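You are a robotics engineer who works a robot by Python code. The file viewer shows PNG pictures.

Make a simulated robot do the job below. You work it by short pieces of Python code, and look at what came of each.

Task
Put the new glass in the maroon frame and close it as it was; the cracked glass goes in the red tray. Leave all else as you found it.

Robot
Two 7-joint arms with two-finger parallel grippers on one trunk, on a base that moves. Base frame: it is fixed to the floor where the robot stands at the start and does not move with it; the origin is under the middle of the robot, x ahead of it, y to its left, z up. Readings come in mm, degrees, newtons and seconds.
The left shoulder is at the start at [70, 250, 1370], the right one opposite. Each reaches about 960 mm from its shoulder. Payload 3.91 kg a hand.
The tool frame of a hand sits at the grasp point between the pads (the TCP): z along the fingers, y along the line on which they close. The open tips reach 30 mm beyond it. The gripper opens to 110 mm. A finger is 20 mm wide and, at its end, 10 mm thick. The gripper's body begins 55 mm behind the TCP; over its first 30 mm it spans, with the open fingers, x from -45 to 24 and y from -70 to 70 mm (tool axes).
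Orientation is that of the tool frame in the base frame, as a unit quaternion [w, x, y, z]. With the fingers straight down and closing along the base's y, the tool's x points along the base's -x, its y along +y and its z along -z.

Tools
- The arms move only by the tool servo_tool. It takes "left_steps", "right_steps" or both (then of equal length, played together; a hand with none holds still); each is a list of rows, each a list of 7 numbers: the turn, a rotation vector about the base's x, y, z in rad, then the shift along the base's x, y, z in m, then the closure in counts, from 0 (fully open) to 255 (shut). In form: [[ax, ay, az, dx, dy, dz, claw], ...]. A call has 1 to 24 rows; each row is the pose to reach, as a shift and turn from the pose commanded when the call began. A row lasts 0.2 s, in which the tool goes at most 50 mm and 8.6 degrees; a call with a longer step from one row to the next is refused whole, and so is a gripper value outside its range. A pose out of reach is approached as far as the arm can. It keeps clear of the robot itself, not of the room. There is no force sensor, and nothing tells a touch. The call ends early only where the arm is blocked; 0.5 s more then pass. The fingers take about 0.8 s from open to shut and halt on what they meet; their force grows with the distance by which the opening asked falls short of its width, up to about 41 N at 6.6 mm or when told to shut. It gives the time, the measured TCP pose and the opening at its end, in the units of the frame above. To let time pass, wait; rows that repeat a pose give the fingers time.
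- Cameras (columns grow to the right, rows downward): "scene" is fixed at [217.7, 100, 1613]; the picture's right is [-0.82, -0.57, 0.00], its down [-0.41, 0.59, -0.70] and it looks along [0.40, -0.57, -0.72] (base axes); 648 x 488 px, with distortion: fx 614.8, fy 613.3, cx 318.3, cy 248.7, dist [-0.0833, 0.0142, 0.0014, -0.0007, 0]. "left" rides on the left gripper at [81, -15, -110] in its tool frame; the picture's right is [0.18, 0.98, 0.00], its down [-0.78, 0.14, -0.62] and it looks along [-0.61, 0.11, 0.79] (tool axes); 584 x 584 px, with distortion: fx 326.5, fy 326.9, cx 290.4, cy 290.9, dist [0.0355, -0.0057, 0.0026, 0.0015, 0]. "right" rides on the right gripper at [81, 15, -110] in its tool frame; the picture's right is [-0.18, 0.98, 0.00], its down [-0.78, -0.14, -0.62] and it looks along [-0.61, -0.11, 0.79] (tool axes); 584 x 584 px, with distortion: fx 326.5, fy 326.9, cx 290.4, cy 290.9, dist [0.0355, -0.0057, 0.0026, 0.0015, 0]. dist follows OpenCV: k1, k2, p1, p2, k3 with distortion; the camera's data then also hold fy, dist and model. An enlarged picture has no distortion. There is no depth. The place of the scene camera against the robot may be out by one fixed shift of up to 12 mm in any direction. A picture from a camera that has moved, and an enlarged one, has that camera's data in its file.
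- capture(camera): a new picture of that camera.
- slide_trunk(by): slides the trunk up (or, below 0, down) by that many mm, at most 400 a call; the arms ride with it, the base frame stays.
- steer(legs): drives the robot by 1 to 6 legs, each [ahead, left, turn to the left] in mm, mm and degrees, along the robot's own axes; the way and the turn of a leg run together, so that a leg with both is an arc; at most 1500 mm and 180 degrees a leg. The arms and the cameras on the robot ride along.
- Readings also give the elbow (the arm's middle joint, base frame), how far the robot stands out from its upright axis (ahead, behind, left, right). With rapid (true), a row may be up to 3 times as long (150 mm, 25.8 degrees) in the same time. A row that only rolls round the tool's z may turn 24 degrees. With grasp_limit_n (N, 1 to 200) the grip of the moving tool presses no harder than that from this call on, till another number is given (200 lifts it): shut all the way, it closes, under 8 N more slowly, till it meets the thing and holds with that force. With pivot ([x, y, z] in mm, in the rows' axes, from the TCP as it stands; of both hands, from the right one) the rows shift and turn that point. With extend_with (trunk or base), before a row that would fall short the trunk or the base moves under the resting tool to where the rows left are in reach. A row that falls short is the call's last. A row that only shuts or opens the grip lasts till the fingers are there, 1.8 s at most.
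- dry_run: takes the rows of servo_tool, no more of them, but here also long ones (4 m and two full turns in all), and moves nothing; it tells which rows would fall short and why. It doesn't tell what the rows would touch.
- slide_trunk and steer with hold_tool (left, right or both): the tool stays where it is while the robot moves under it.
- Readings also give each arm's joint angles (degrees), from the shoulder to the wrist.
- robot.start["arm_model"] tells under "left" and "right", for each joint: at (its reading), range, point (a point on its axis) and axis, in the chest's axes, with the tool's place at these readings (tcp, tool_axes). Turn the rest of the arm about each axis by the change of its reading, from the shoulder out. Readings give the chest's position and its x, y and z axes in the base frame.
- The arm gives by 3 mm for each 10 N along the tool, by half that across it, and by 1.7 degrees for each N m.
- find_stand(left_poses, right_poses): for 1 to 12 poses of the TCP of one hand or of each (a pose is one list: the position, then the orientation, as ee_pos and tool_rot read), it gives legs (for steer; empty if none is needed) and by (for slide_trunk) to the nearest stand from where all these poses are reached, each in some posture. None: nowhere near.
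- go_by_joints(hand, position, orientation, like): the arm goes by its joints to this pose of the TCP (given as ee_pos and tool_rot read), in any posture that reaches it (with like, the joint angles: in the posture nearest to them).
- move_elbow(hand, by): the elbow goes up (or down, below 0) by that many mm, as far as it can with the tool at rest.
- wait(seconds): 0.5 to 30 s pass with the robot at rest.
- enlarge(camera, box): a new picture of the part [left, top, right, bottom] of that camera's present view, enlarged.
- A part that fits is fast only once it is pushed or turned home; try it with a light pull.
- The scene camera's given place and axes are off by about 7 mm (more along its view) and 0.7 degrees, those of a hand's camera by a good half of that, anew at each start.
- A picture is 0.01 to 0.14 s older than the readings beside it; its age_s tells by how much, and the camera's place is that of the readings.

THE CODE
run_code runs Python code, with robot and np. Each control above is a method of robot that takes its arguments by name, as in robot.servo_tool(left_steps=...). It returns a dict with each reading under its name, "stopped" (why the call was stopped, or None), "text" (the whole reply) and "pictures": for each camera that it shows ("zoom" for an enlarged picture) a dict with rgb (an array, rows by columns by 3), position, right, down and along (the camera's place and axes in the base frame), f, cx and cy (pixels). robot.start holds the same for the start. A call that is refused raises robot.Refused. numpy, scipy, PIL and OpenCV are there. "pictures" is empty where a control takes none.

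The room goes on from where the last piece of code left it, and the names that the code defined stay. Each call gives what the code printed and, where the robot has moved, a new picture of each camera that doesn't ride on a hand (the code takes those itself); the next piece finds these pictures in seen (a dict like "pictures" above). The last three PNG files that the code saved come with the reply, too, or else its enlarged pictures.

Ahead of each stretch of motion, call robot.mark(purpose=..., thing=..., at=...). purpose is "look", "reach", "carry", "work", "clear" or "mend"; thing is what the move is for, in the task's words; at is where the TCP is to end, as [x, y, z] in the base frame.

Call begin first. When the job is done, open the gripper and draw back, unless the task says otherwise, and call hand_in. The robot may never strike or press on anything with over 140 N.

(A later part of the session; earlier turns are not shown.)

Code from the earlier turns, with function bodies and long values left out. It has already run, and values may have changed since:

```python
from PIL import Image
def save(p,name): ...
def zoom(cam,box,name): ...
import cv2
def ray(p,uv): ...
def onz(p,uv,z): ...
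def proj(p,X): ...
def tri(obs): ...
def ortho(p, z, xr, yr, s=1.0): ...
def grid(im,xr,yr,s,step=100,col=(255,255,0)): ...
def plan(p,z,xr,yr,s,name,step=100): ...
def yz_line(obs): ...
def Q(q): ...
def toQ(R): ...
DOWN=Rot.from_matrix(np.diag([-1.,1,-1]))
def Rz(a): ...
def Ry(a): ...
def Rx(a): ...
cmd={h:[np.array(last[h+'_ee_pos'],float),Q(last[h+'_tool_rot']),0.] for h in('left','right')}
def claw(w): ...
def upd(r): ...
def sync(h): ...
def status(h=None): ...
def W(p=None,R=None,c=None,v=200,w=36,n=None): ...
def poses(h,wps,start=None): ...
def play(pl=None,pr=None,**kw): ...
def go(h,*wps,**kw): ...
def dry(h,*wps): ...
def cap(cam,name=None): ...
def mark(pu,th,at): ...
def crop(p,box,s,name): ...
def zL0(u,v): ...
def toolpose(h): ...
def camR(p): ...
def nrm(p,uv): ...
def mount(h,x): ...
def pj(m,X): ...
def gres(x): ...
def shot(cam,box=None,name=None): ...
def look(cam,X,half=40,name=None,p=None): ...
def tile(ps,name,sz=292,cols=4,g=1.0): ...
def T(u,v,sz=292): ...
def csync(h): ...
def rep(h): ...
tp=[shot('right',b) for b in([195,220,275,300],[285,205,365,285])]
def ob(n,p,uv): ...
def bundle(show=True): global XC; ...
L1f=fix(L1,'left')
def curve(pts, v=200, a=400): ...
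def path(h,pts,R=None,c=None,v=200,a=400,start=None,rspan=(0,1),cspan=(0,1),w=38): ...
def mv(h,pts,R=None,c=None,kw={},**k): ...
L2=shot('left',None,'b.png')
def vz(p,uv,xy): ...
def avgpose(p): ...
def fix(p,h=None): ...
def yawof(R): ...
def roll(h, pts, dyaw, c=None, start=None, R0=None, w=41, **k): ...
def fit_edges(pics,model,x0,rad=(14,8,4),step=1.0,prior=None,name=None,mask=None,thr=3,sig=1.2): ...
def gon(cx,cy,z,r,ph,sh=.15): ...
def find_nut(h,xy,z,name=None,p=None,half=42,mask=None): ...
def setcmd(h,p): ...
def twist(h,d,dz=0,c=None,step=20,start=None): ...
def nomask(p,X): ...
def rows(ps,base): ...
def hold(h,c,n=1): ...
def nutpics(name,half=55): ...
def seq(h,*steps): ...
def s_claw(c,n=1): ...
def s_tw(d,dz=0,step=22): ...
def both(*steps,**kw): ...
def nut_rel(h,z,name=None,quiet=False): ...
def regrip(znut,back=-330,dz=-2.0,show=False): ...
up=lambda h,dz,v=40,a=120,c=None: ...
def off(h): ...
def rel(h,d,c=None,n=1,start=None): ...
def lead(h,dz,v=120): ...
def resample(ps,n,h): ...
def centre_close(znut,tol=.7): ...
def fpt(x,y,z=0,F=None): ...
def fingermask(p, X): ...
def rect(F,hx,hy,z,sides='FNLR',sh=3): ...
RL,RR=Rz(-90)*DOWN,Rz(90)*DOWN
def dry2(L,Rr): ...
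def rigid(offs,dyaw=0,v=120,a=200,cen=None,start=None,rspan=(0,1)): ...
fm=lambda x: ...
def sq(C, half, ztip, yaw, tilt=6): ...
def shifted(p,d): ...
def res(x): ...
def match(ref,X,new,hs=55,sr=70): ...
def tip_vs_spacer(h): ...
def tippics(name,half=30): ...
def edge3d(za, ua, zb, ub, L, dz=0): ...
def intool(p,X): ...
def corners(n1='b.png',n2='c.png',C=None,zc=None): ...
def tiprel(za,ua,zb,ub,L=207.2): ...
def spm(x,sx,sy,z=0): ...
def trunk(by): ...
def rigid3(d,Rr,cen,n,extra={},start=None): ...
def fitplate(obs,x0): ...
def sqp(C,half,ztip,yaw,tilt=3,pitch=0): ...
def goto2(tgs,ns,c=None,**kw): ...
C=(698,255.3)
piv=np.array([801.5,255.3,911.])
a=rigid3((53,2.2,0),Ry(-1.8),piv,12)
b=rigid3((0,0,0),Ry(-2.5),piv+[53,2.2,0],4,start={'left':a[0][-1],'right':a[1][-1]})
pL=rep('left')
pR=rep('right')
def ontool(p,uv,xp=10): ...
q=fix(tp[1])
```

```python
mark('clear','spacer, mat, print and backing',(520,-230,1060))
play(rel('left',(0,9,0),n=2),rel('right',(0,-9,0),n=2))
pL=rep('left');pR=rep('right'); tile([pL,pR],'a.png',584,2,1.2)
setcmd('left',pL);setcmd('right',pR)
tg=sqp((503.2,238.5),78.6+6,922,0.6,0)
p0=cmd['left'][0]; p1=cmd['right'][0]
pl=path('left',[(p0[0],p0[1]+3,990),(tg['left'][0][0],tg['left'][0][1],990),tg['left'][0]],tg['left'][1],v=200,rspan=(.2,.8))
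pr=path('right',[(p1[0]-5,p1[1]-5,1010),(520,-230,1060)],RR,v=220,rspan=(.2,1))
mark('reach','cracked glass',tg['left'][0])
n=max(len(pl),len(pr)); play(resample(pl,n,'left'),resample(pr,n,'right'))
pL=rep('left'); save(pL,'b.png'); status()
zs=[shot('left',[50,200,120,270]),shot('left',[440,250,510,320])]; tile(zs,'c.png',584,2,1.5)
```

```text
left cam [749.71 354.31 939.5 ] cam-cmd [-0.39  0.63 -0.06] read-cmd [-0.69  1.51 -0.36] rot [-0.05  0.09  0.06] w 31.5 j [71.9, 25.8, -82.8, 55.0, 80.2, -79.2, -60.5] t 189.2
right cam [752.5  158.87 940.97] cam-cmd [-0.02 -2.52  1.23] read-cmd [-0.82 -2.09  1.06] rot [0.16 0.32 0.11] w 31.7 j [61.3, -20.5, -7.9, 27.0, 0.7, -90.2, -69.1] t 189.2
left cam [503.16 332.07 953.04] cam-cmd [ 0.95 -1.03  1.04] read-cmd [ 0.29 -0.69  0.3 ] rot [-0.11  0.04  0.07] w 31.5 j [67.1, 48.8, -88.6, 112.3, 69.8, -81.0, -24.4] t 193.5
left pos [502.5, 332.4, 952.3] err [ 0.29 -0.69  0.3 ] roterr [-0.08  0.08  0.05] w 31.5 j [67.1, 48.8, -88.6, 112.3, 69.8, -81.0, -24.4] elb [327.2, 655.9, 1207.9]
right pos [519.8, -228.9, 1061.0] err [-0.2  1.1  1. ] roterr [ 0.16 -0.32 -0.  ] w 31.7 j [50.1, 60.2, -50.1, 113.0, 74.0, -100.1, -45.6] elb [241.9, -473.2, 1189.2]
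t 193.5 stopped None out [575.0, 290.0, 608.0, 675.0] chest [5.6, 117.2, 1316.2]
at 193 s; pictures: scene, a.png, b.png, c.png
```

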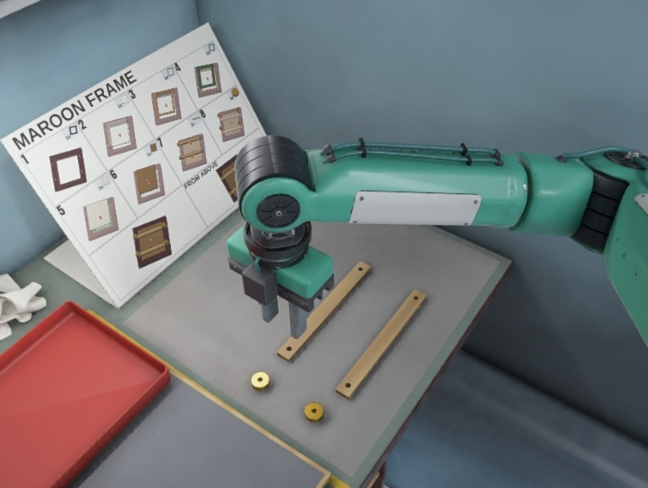

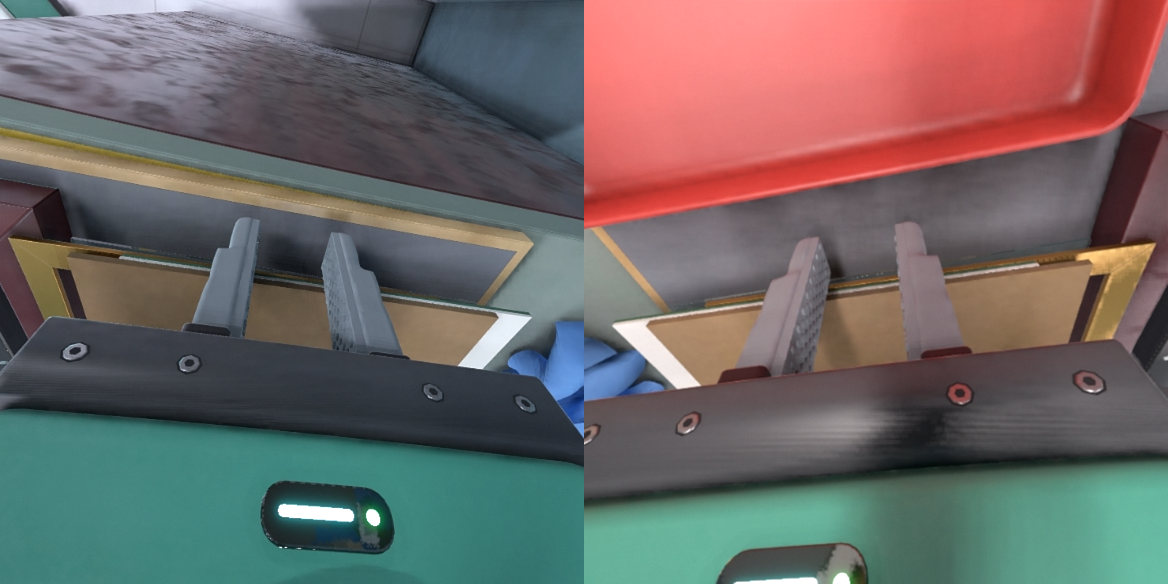

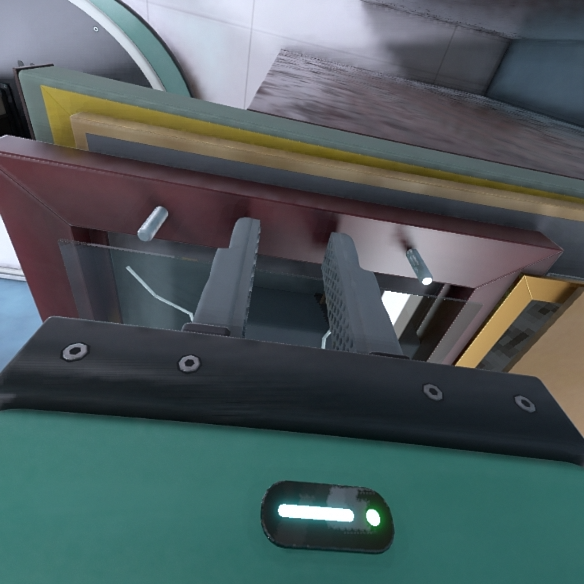

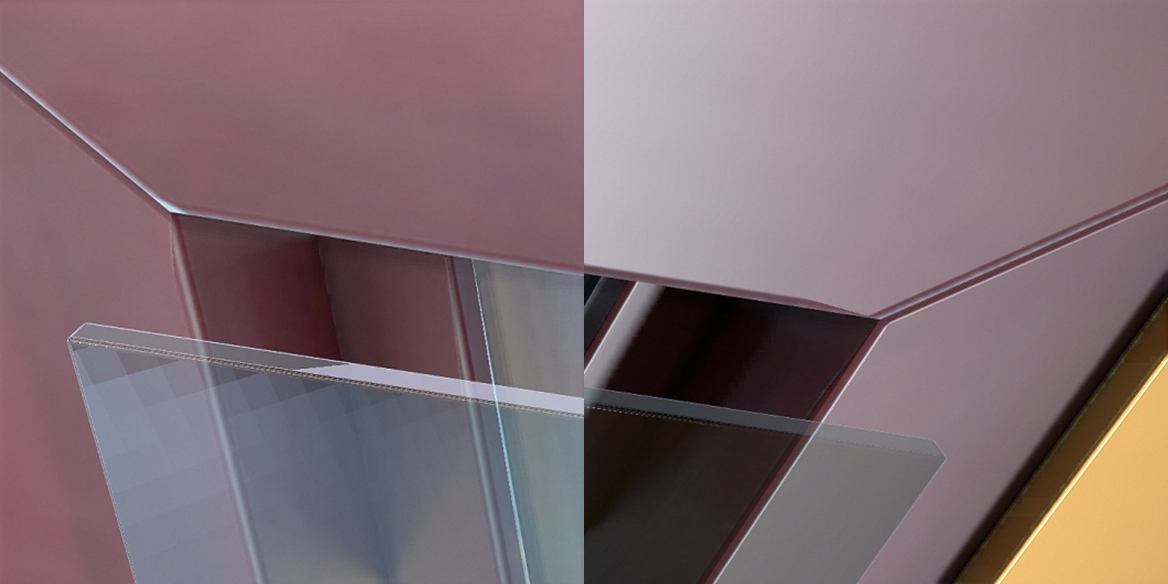

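```python
g=tiprel(zs[0],(85,323),zs[1],(350,439)); print(g)
A,B=edge3d(zs[0],(173,212),zs[1],(296,319),209); print('rabbet',A,B)
mark('work','cracked glass',cmd['left'][0]+[0,-g['gap']-9.3,0])
play(rel('left',(0,-g['gap']-9.3,0),n=5),None)
pL=rep('left'); zs=[shot('left',[50,200,120,270]),shot('left',[440,250,510,320])]; tile(zs,'c.png',584,2,1.5)
def HP(th,yaw=0): return Rz(yaw)*Rx(-(90-th))*DOWN
LP=[((503,322,945),HP(25)),((503,330,950),HP(8)),((690,-10,1000),HP(25,90)),((695,-10,935),HP(65,90)),((755,349,920),HP(10)),((503,332,936),HP(2))]
print(robot.find_stand(left_poses=[[list(map(float,p)),toQ(R)] for p,R in LP])['text'] if False else '')
try: print(robot.find_stand(left_poses=[list(map(float,p))+toQ(R) for p,R in LP])['text'])
except Exception as e: print(e)
dry('left',W((503,360,1000),HP(40)),*[W(p,R) for p,R in LP[:2]],W((520,300,1060),HP(10)),W((640,60,1060),HP(15,70)),*[W(p,R) for p,R in LP[2:4]])
```

```text
{'along': 0.69, 'gap': 4.02, 'dz': -4.43, 'M': array([502.59, 317.99, 927.49]), 'yaw': 0.48}
rabbet [398.17 317.99 916.38] [607.16 319.98 916.38]
left cam [502.11 319.45 952.98] cam-cmd [-0.1  -0.33  0.98] read-cmd [ 0.09 -0.07  1.5 ] rot [-0.04  0.12  0.13] w 31.2 j [67.1, 47.2, -88.6, 112.1, 69.6, -81.6, -23.1] t 194.8

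legs: [[150.0, 0.0, 0.0]]
by: -100.0
left hand would fall short: row 6 (row 6: the arm would meet the robot's body; short by 53.0 mm and 13.0 degrees; another posture of the arm reaches the last pose; with extend_with the robot looks for a place from which the rows are in reach)
at 195 s; pictures: scene, c.png
```

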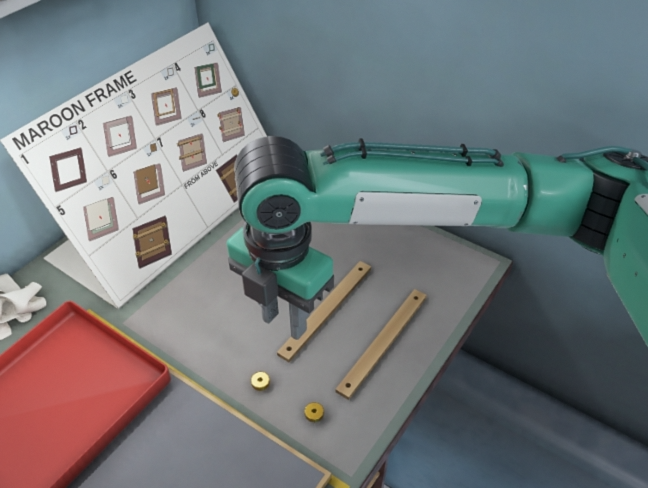

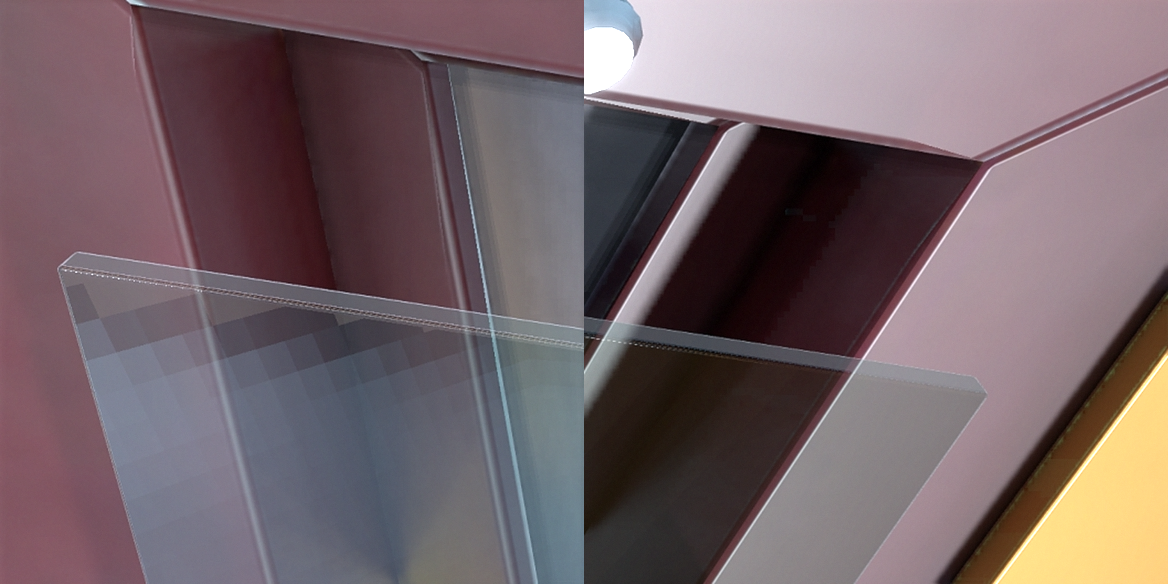

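```python
A,B=edge3d(zs[0],(76,252),zs[1],(392,376),207.2); print('cracked bottom edge',A,B); CG=(A+B)/2
pre=[W((503,360,1000),HP(40)),W((503,322,945),HP(25)),W((503,330,950),HP(8)),W((520,330,1060),HP(8))]
for name,tail in [('a',[W((600,150,1060),HP(12,45)),W((660,-10,1060),HP(20,90)),W((690,-10,1000),HP(30,90)),W((695,-10,935),HP(60,90))]),
 ('b',[W((600,150,1080),HP(25,45)),W((690,-10,1060),HP(35,90)),W((700,-10,1000),HP(35,90)),W((695,-10,935),HP(60,90))]),
 ('c',[W((600,150,1080),HP(25,45)),W((690,10,1060),HP(35,85)),W((700,10,1000),HP(35,85)),W((695,10,935),HP(60,85))])]:
    print(name); dry('left',*pre,*tail)
```

```text
cracked bottom edge [398.04 308.49 926.95] [605.23 311.27 926.95]
a
left hand would fall short: row 6 (row 6: the arm would meet the robot's body; short by 35.0 mm and 11.0 degrees; another posture of the arm reaches the last pose; with extend_with the robot looks for a place from which the rows are in reach)
b
every row is in reach
c
every row is in reach
at 195 s; pictures: scene
```

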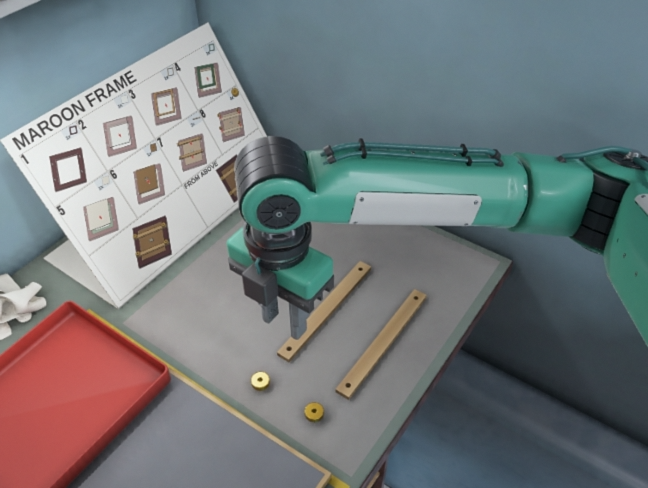

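```python
def edgepose(E,th,yaw,w,b,clear):
    R=HP(th,yaw); return np.array(E,float)-R.apply([0,w/2-clear,30-b]),R
setcmd('left',pL)
pre_p,R=edgepose(CG,25,.77,30,-12,1.7); far_p,_=edgepose(CG,25,.77,30,-45,-8)
print(pre_p,far_p)
mark('reach','cracked glass',edgepose(CG,25,.77,30,17,1.7)[0])
p0=cmd['left'][0]
pl=path('left',[p0+[0,10,4],p0+[0,28,45],far_p+[0,0,14],far_p],R,claw(30),v=70,rspan=(.2,.95))
pl+=poses('left',[W(pre_p,n=4)],start=pl[-1])
t=robot.dry_run(left_steps=rows(pl,cmd['left'])[:24])['text']; print(t,len(pl))
play(pl,None)
pL=rep('left'); save(pL,'a.png'); status('left')
```

```text
[501.2  342.32 956.75] [500.85 368.12 979.49]
every row is in reach 23
left cam [501.73 342.4  955.81] cam-cmd [ 0.53  0.08 -0.94] read-cmd [-0.2   0.68 -0.65] rot [ 0.26 -0.12 -0.09] w 30.5 j [41.3, 61.9, -69.4, 99.4, 136.9, -47.9, -3.7] t 199.9
left pos [501.0, 343.0, 956.1] err [-0.2   0.68 -0.65] roterr [ 0.32 -0.14 -0.14] w 30.5 j [41.3, 61.9, -69.4, 99.4, 136.9, -47.9, -3.7] elb [211.0, 711.4, 1168.3]
t 199.9 stopped None out [575.0, 290.0, 674.0, 674.0] chest [3.6, 116.2, 1317.0]
at 200 s; pictures: scene, a.png
```

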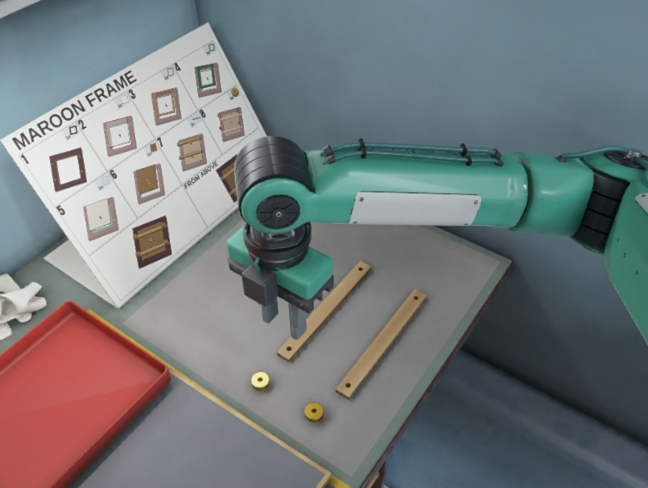

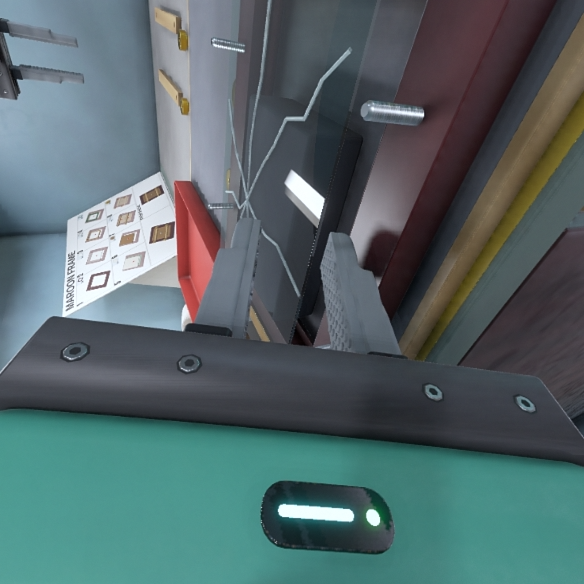

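```python
z=shot('left',[270,140,420,290]); im=np.clip(z['rgb']*1.6,0,255).astype('uint8')
def draw(im,p,X,col=(255,0,0)):
    for q in proj(p,X): cv2.circle(im,(int(round(q[0])),int(round(q[1]))),1,col,-1)
xs=np.arange(400,600,4.)
draw(im,z,np.c_[xs,309.9+(xs-501.6)*.0134,np.full(len(xs),927)]); draw(im,z,np.c_[xs,319+(xs-502.7)*.0095,np.full(len(xs),916.2)],(0,255,0))
Image.fromarray(np.hstack([im,np.clip(z['rgb']*1.6,0,255).astype('uint8')])).save('a.png')
print(intool(pL,CG),intool(pL,np.array([502,319,916.2])))
```

```text
[ 0.55 12.22 41.72] [ 0.1  25.83 38.06]
at 200 s; pictures: a.png
```

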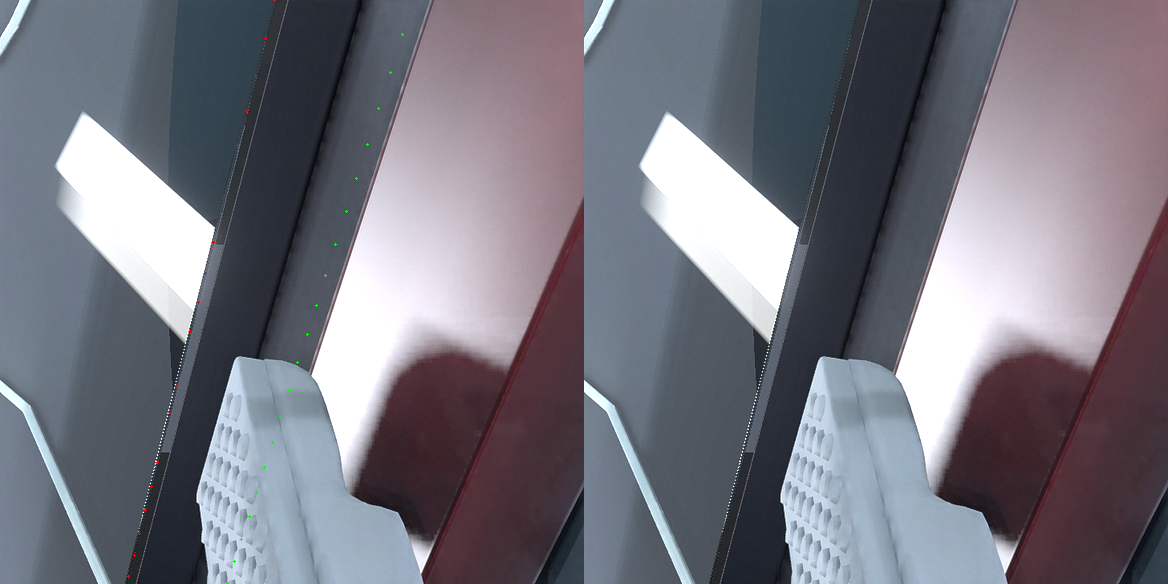

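```python
zt=cmd['left'][1].apply([0,0,1])
mv('left',[cmd['left'][0]+28.7*zt],v=30,a=100)
pL=rep('left'); z=shot('left',[250,170,400,320]); tile([pL,z],'a.png',584,2,1.4)
print(intool(pL,CG))
```

```text
left cam [501.55 316.84 944.18] cam-cmd [ 0.    0.53 -0.45] read-cmd [-0.85  0.39 -0.42] rot [ 0.31 -0.14 -0.13] w 30.5 j [41.0, 59.2, -70.3, 99.4, 134.5, -45.4, -2.1] t 201.7
[ 0.04 12.6  13.66]
at 202 s; pictures: scene, a.png
```

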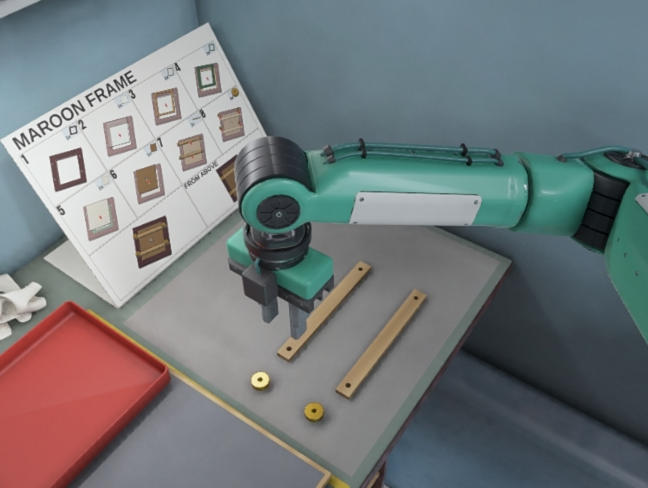

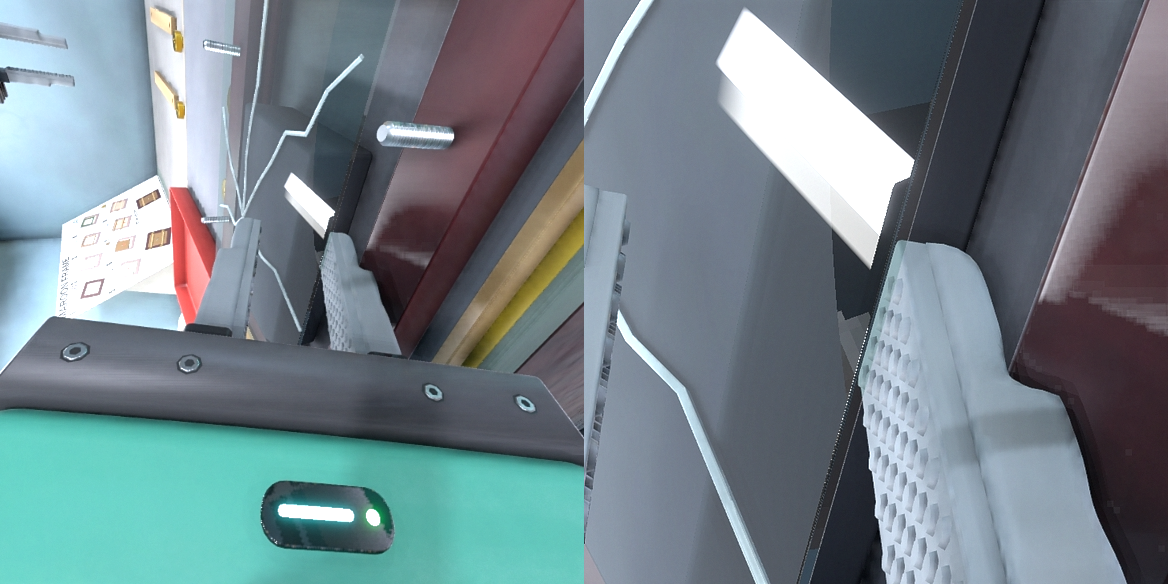

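```python
print('crack end',onz(pL,(361,57),929+0), 'stud',onz(pL,(384,134),939.4))
print('earlier',onz(shifted(pL,np.r_[np.array([501.73,342.4,955.81])-pL['cp'],0,0,0]),(350,50),929),onz(shifted(pL,np.r_[np.array([501.73,342.4,955.81])-pL['cp'],0,0,0]),(368,110),939.4))
```

```text
crack end [426.92 302.15 929.  ] stud [440.14 335.19 939.4 ]
earlier [426.55 303.42 929.  ] [439.4  337.02 939.4 ]
at 202 s; pictures: none, as the robot has not moved
```

```python
setcmd('left',pL)
Pc0=pL['cp']+pL['cR'].apply([0,15.25,13.66]); pl=[]
for k in range(1,8):
    t=k/7; w=30.5-23.1*t; ph=np.radians(10*t); R=HP(25-15*t,.77)
    Pc=Pc0+np.array([0,116*(np.cos(ph)-1),116*np.sin(ph)+1*t])
    pl.append((Pc-R.apply([0,w/2,13.66]),R,claw(w)))
pl.append((pl[-1][0]+[0,0,-1],pl[-1][1],pl[-1][2]))
mark('work','cracked glass',pl[-1][0])
play(pl,None); pa=rep('left'); za=shot('left',[230,170,380,320])
go('left',W(c=255,n=1))
pL=rep('left'); z=shot('left',[230,170,380,320]); tile([pa,za],'a.png',584,2,1.3); tile([pL,z],'b.png',584,2,1.3)
```

```text
left cam [502.45 322.47 950.12] cam-cmd [ 0.95  0.41 -0.59] read-cmd [0.61 0.45 0.19] rot [-0.02  0.04  0.05] w 8.0 j [28.0, 55.0, -55.5, 93.4, 146.6, -54.9, -14.6] t 203.9
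left cam [502.4  322.42 950.31] cam-cmd [ 0.91  0.36 -0.4 ] read-cmd [0.91 0.95 0.19] rot [ 0.    0.15 -0.04] w 1.6 j [28.0, 55.0, -55.5, 93.3, 146.5, -55.1, -14.5] t 204.2
at 204 s; pictures: scene, a.png, b.png
```

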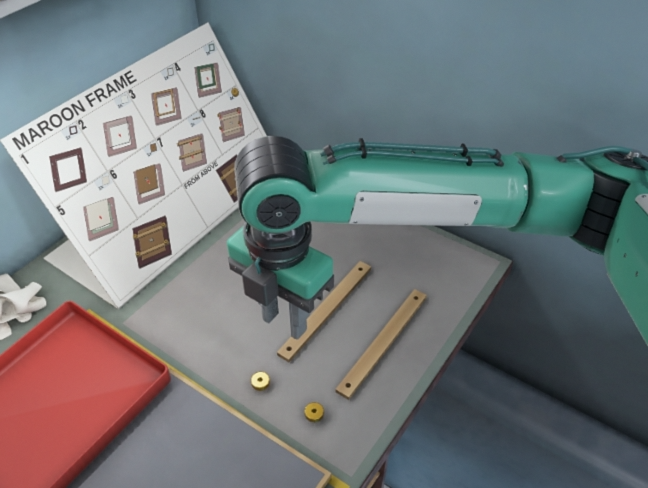

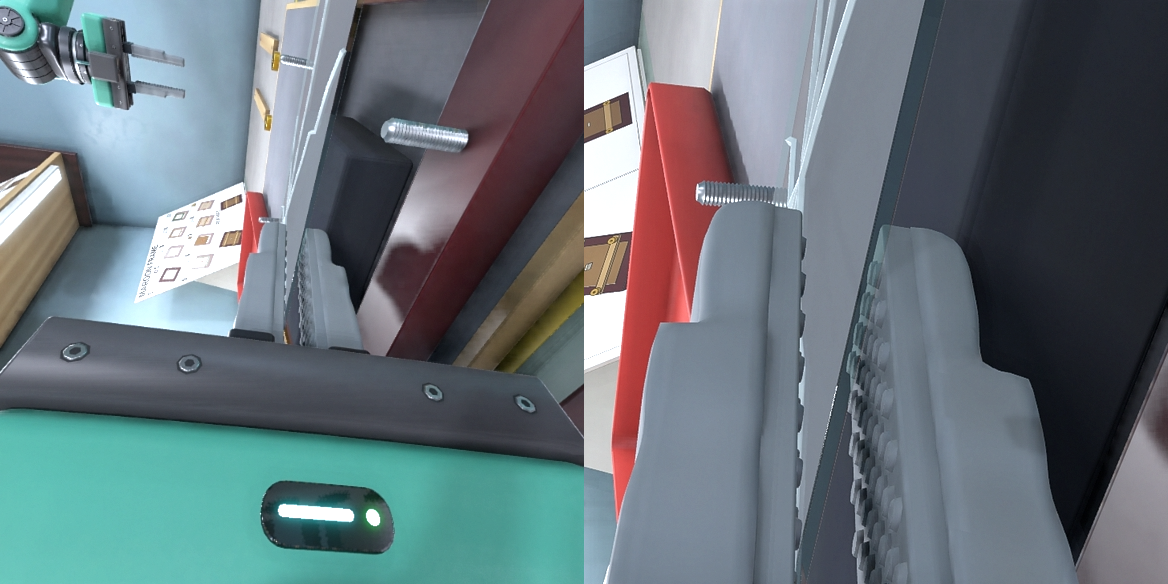

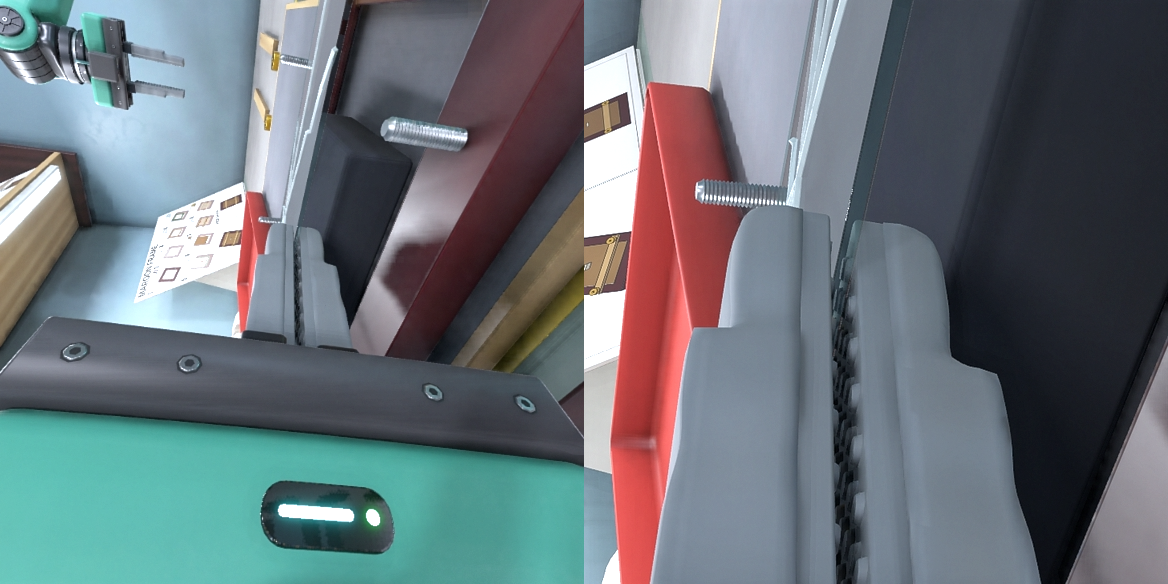

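```python
mark('carry','cracked glass',(695,-10,940))
mv('left',[cmd['left'][0]+[0,0,55]],v=60,a=120)
pL=rep('left'); pR=shot('right'); tile([pL,pR],'a.png',584,2,1.2)
plan(pR,923,(600,900),(-200,150),2,'b.png',50)
```

```text
left cam [ 501.26  321.68 1005.05] cam-cmd [-0.23 -0.38 -0.66] read-cmd [-0.39 -0.15 -0.41] rot [ 0.26  0.13 -0.08] w 1.5 j [30.3, 58.8, -53.7, 100.0, 146.1, -53.2, -8.0] t 206.2
at 206 s; pictures: scene, a.png, b.png
```

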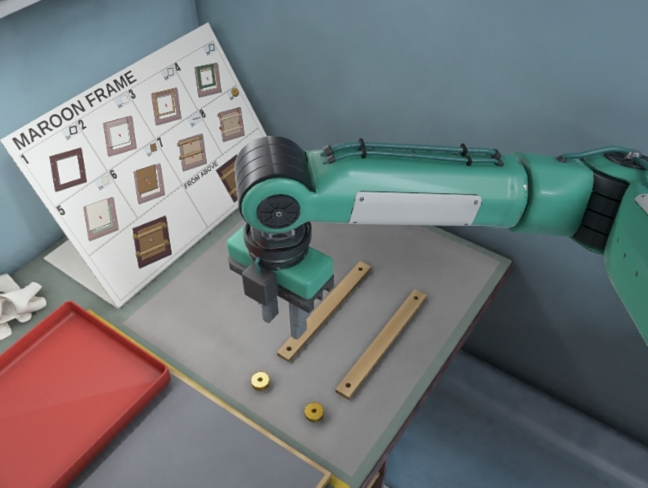

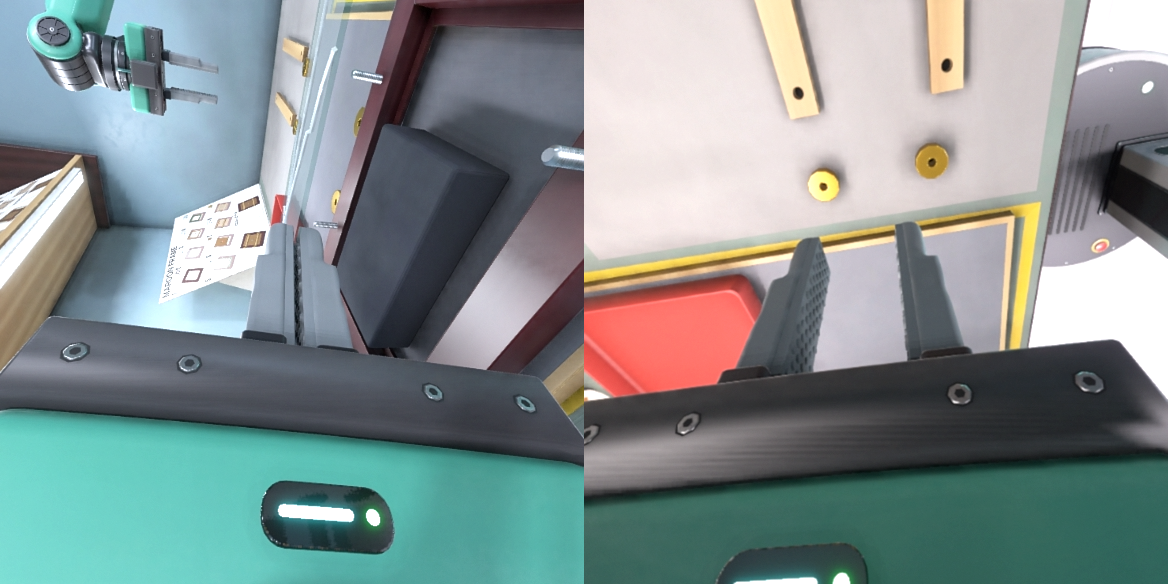

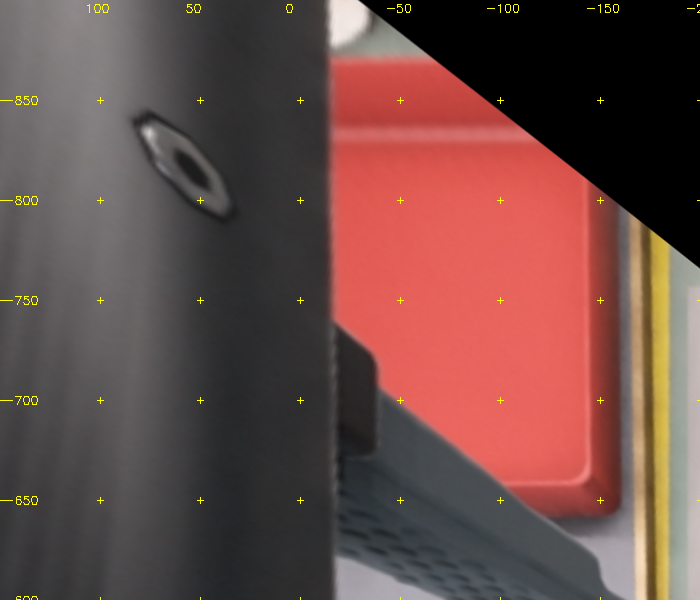

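```python
def orient_path(h,pts,f,v=150,a=200,c=None):
    X,s=curve([cmd[h][0]]+list(pts),v,a); t=np.arange(1,len(X)+1)/len(X); t=t*t*(3-2*t)
    return [(X[i],f(t[i]),cmd[h][2] if c is None else c) for i in range(len(X))]
R0_=cmd['left'][1]; dR=(R0_*HP(10,.77).inv())
pl=orient_path('left',[(530,300,1060),(620,130,1080),(714,-10,1065),(714,-10,1022)],lambda t:HP(10+25*min(1,t*1.3),.77+90*t),v=120,a=150)
print(len(pl)); t=robot.dry_run(left_steps=rows(pl,cmd['left'])[1::2])['text']; print(t); assert t.startswith('every')
play(pl,None)
pL=rep('left'); pR=shot('right'); tile([pL,pR],'a.png',584,2,1.2); status('left')
```

```text
23
every row is in reach
left cam [ 713.87   -9.91 1022.09] cam-cmd [-0.13  0.09  0.09] read-cmd [0.6 0.5 0.3] rot [ 0.16 -0.08 -0.05] w 1.5 j [47.8, -6.8, -59.2, 73.9, -10.5, -76.6, 151.8] t 211.7
left pos [714.6, -9.5, 1022.3] err [0.6 0.5 0.3] roterr [ 0.13 -0.09  0.03] w 1.5 j [47.8, -6.8, -59.2, 73.9, -10.5, -76.6, 151.8] elb [371.6, 305.6, 1057.5]
t 211.7 stopped None out [745.0, 290.0, 313.0, 677.0] chest [4.9, 114.7, 1314.7]
at 212 s; pictures: scene, a.png
```

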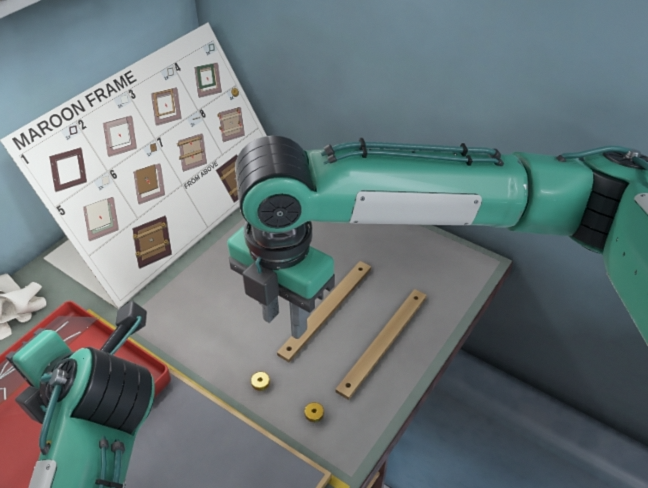

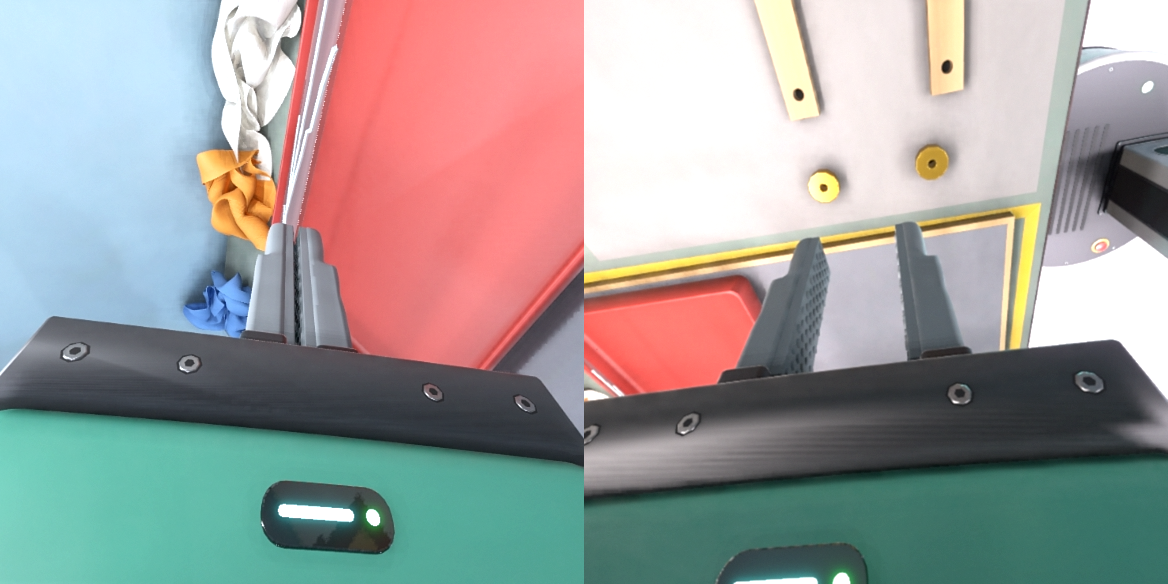

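```python
za=shot('scene',[0,290,130,420]); zb=shot('right',[0,270,140,410]); zc=shot('left',[230,0,400,170])
Cn=pL['cp']+pL['cR'].apply([[103.6,0,170.7],[-103.6,0,170.7],[103.6,0,13.5],[-103.6,0,13.5]]); print(Cn)
ims=[]
for z in(zb,zc):
    im=z['rgb'].copy()
    for a,b in((0,1),(0,2)): draw(im,z,np.linspace(Cn[a],Cn[b],30),(0,255,0))
    ims.append(im)
Image.fromarray(np.hstack(ims)).save('a.png'); save(za,'b.png')
```

```text
[[ 855.14 -111.46  924.1 ]
 [ 852.52   95.73  924.68]
 [ 726.25 -113.34 1014.08]
 [ 723.63   93.85 1014.66]]
at 212 s; pictures: a.png, b.png
```

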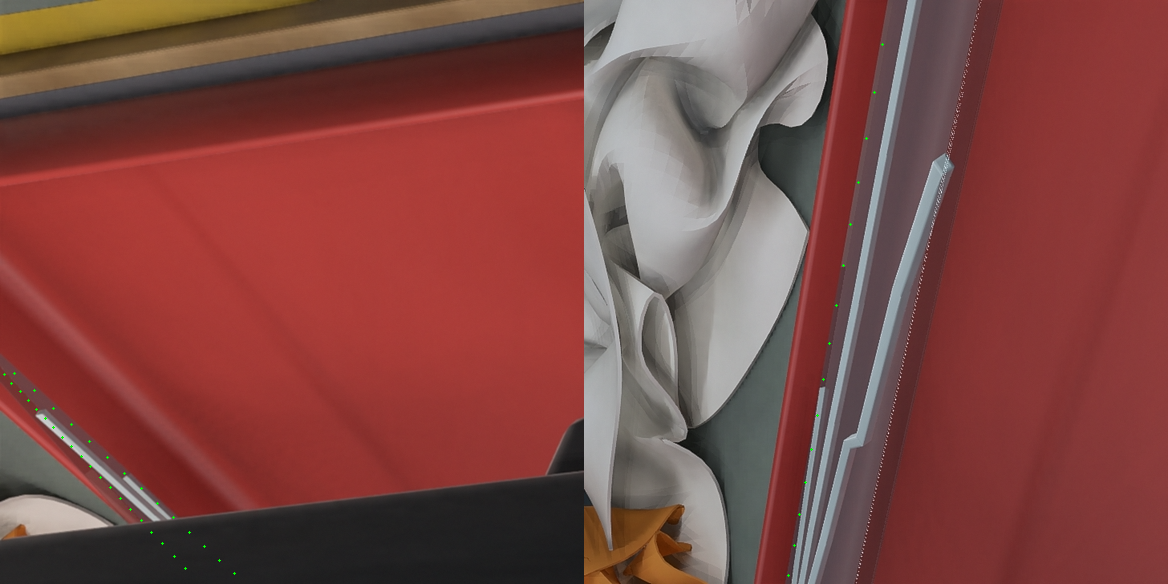

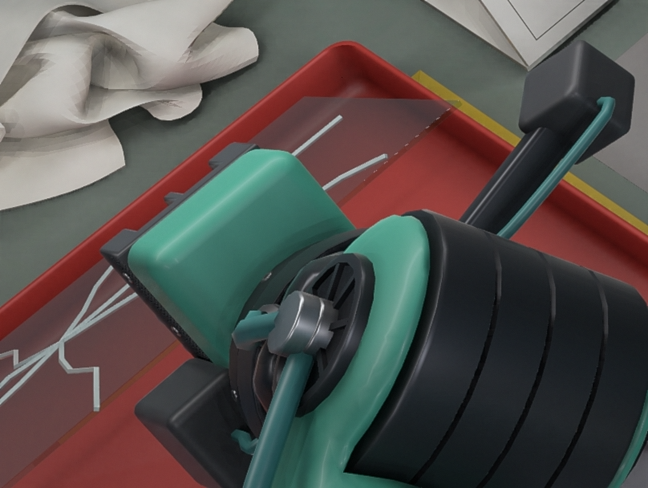

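```python
setcmd('left',pL)
mv('left',[cmd['left'][0]+[-1,0,-25.5]],v=30,a=80)
pa=rep('left'); za=shot('scene',[0,290,130,420],'b.png')
Pc0=cmd['left'][0]+cmd['left'][1].apply([0,1,13.5]); fw=Rz(.77).apply([1,0,0]); Ffar=Pc0+157.2*(np.cos(np.radians(35))*fw-[0,0,np.sin(np.radians(35))]); print(Ffar)
pl=[]; n=10
for k in range(1,n+1):
    t=k/n; e=np.sin(t*np.pi/2); ph=np.radians(35-27*e); w=2+32*t; R=HP(35+5*t,90.77)
    Pc=Ffar-157.2*np.cos(ph)*fw+[0,0,157.2*np.sin(ph)]
    pl.append((Pc-R.apply([0,w/2,13.5]),R,claw(w)))
t=robot.dry_run(left_steps=rows(pl,cmd['left']))['text']; print(t); assert t.startswith('every')
play(pl,None)
pL=rep('left'); pR=shot('right',[0,250,200,450]); tile([pL,pR],'a.png',584,2,1.1); status('left')
```

```text
left cam [712.23 -10.42 995.35] cam-cmd [-0.64 -0.52 -1.24] read-cmd [-0.47  0.01 -0.59] rot [-0.08 -0.35  0.01] w 1.5 j [46.0, -7.0, -59.8, 71.7, -12.6, -73.7, 153.4] t 213.6
[852.13  -8.02 897.88]
every row is in reach
left cam [697.06  -9.63 941.54] cam-cmd [0.   0.47 0.08] read-cmd [0.74 1.2  0.34] rot [ 0.16  0.21 -0.02] w 34.1 j [42.9, -7.4, -59.8, 68.8, -10.7, -72.3, 153.4] t 216.7
left pos [697.8, -8.9, 941.8] err [0.74 1.2  0.34] roterr [0.17 0.13 0.02] w 34.1 j [42.9, -7.4, -59.8, 68.8, -10.7, -72.3, 153.4] elb [343.6, 299.0, 1030.4]
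t 216.7 stopped None out [738.0, 290.0, 314.0, 677.0] chest [4.6, 114.7, 1314.9]
at 217 s; pictures: scene, b.png, a.png
```

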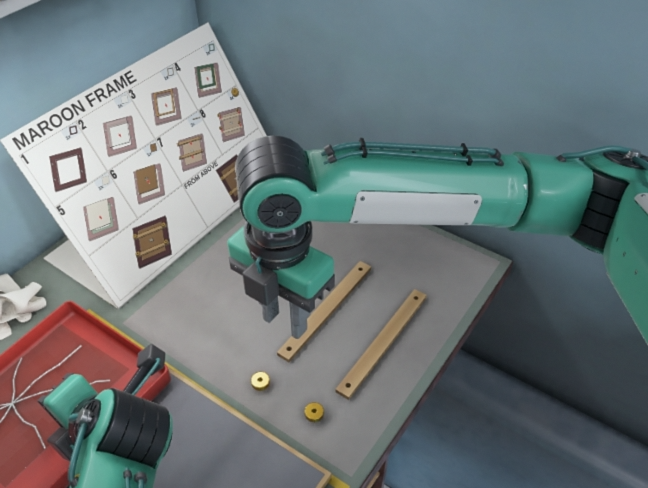

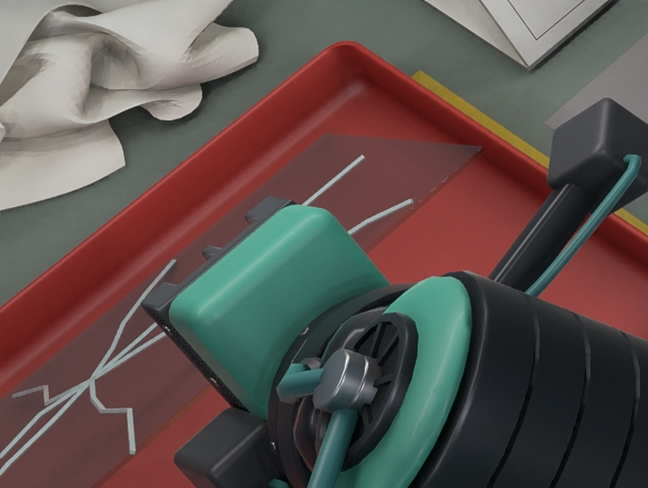

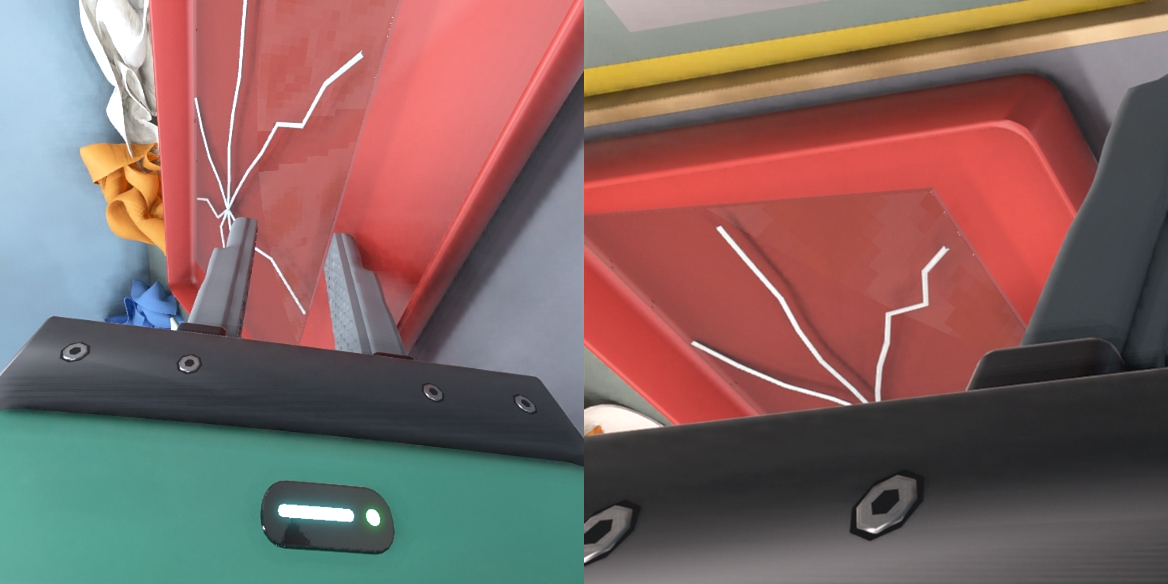

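```python
z=shot('left',[280,190,400,330],'a.png')
for zz in(900,910,920): print(zz,onz(pR,(347,189),zz),onz(pL,(333,232),zz),onz(pL,(361,55),zz),onz(pR,(945-584,248),zz))
print(tri([(pL,(362,54)),(pR,(946-584,248))]),tri([(pL,(196,99)),(pR,(694-584,343))]))
print('pad tip',pL['cp']+pL['cR'].apply([0,17,30]))
```

```text
900 [ 719.76 -103.24  900.  ] [715.36 -13.57 900.  ] [727.11 -84.05 900.  ] [729.39 -74.02 900.  ]
910 [ 711.26 -111.01  910.  ] [708.02 -19.68 910.  ] [718.81 -84.35 910.  ] [720.53 -82.92 910.  ]
920 [ 702.77 -118.78  920.  ] [700.69 -25.78 920.  ] [710.51 -84.65 920.  ] [711.66 -91.82 920.  ]
(array([717.79, -84.75, 911.78]), [0.5984474162931542, 0.5984474162930787]) (array([863.65, -37.07, 897.21]), [0.46378624023754444, 0.46378624023752035])
pad tip [709.    -9.38 909.19]
at 217 s; pictures: a.png
```

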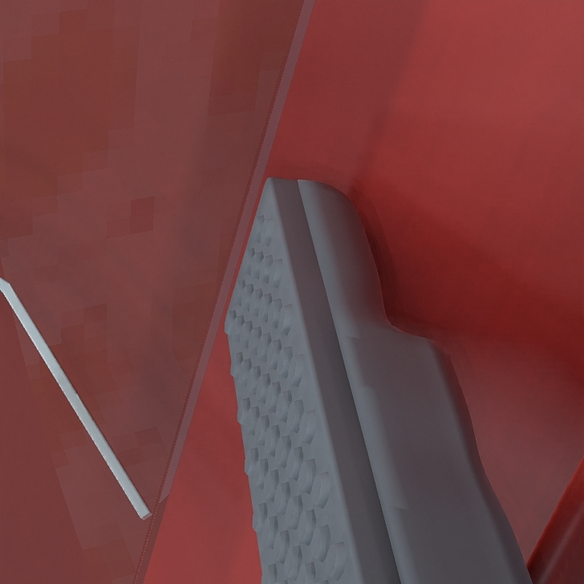

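```python
setcmd('left',pL)
tip0=pL['cp']+pL['cR'].apply([0,17,30]); pl=[]
for t,dx,dz in((.33,0,-1.2),(.66,-1,-2.6),(1,-2.5,-4),(1,-6,-4),(1,-9,-3)):
    R=HP(40+20*t,90.77); pl.append((tip0+[dx,0,dz]-R.apply([0,17,30]),R,cmd['left'][2]))
mark('clear','cracked glass',(640,0,1040))
pl+=path('left',[pl[-1][0]+[-12,0,30],pl[-1][0]+[-35,0,75]],start=pl[-1],v=120)
play(pl,None)
pL=rep('left'); pR=shot('right',[0,250,200,450]); tile([pL,pR],'a.png',584,2,1.1); status('left')
```

```text
left cam [ 663.36  -10.1  1015.96] cam-cmd [-1.35 -0.71  0.29] read-cmd [-2.12 -0.81  0.33] rot [-0.39 -0.26 -0.03] w 33.7 j [48.1, -9.7, -51.9, 75.3, 8.1, -93.6, 143.5] t 219.2
left pos [662.6, -10.2, 1016.0] err [-2.12 -0.81  0.33] roterr [-0.44 -0.24 -0.05] w 33.7 j [48.1, -9.7, -51.9, 75.3, 8.1, -93.6, 143.5] elb [371.6, 284.0, 1064.4]
t 219.2 stopped None out [703.0, 290.0, 316.0, 677.0] chest [4.6, 114.8, 1315.0]
at 219 s; pictures: scene, a.png
```

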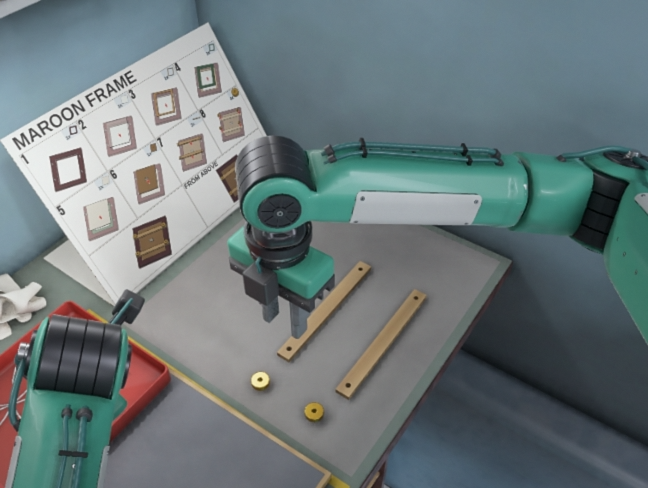

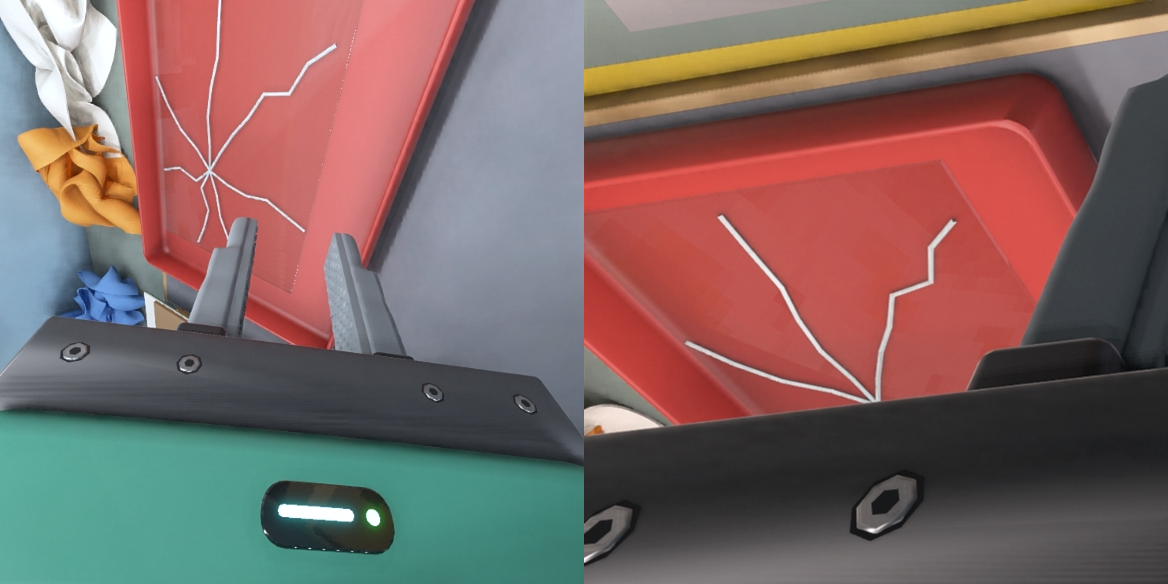

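```python
print('cabinet corner',tri([(L1f,(476,222)),(L2,(410,212))]),'tape',tri([(L1f,(545,364)),(L2,(555,361))]))
print(onz(L2,(560,280),830),onz(L2,(555,361),800))
setcmd('left',pL); csync('right')
pl=orient_path('left',[(660,40,1060),(730,220,1075),(758,290,1075)],lambda t:HP(60-50*t,90.77-90*t),v=150,a=200,c=claw(34))
pr=path('right',[(520,-250,1150)],v=100)
print(len(pl)); print(robot.dry_run(left_steps=rows(pl,cmd['left']))['text'])
```

```text
cabinet corner (array([652.31, 517.31, 770.12]), [0.5976575114456155, 0.597657511445493]) tape (array([-1439.75, -2058.65,  2675.05]), [20.130946653203612, 20.130946653203846])
[699.67 800.52 830.  ] [ 966.21 1026.79  800.  ]
15
every row is in reach
at 219 s; pictures: scene
```

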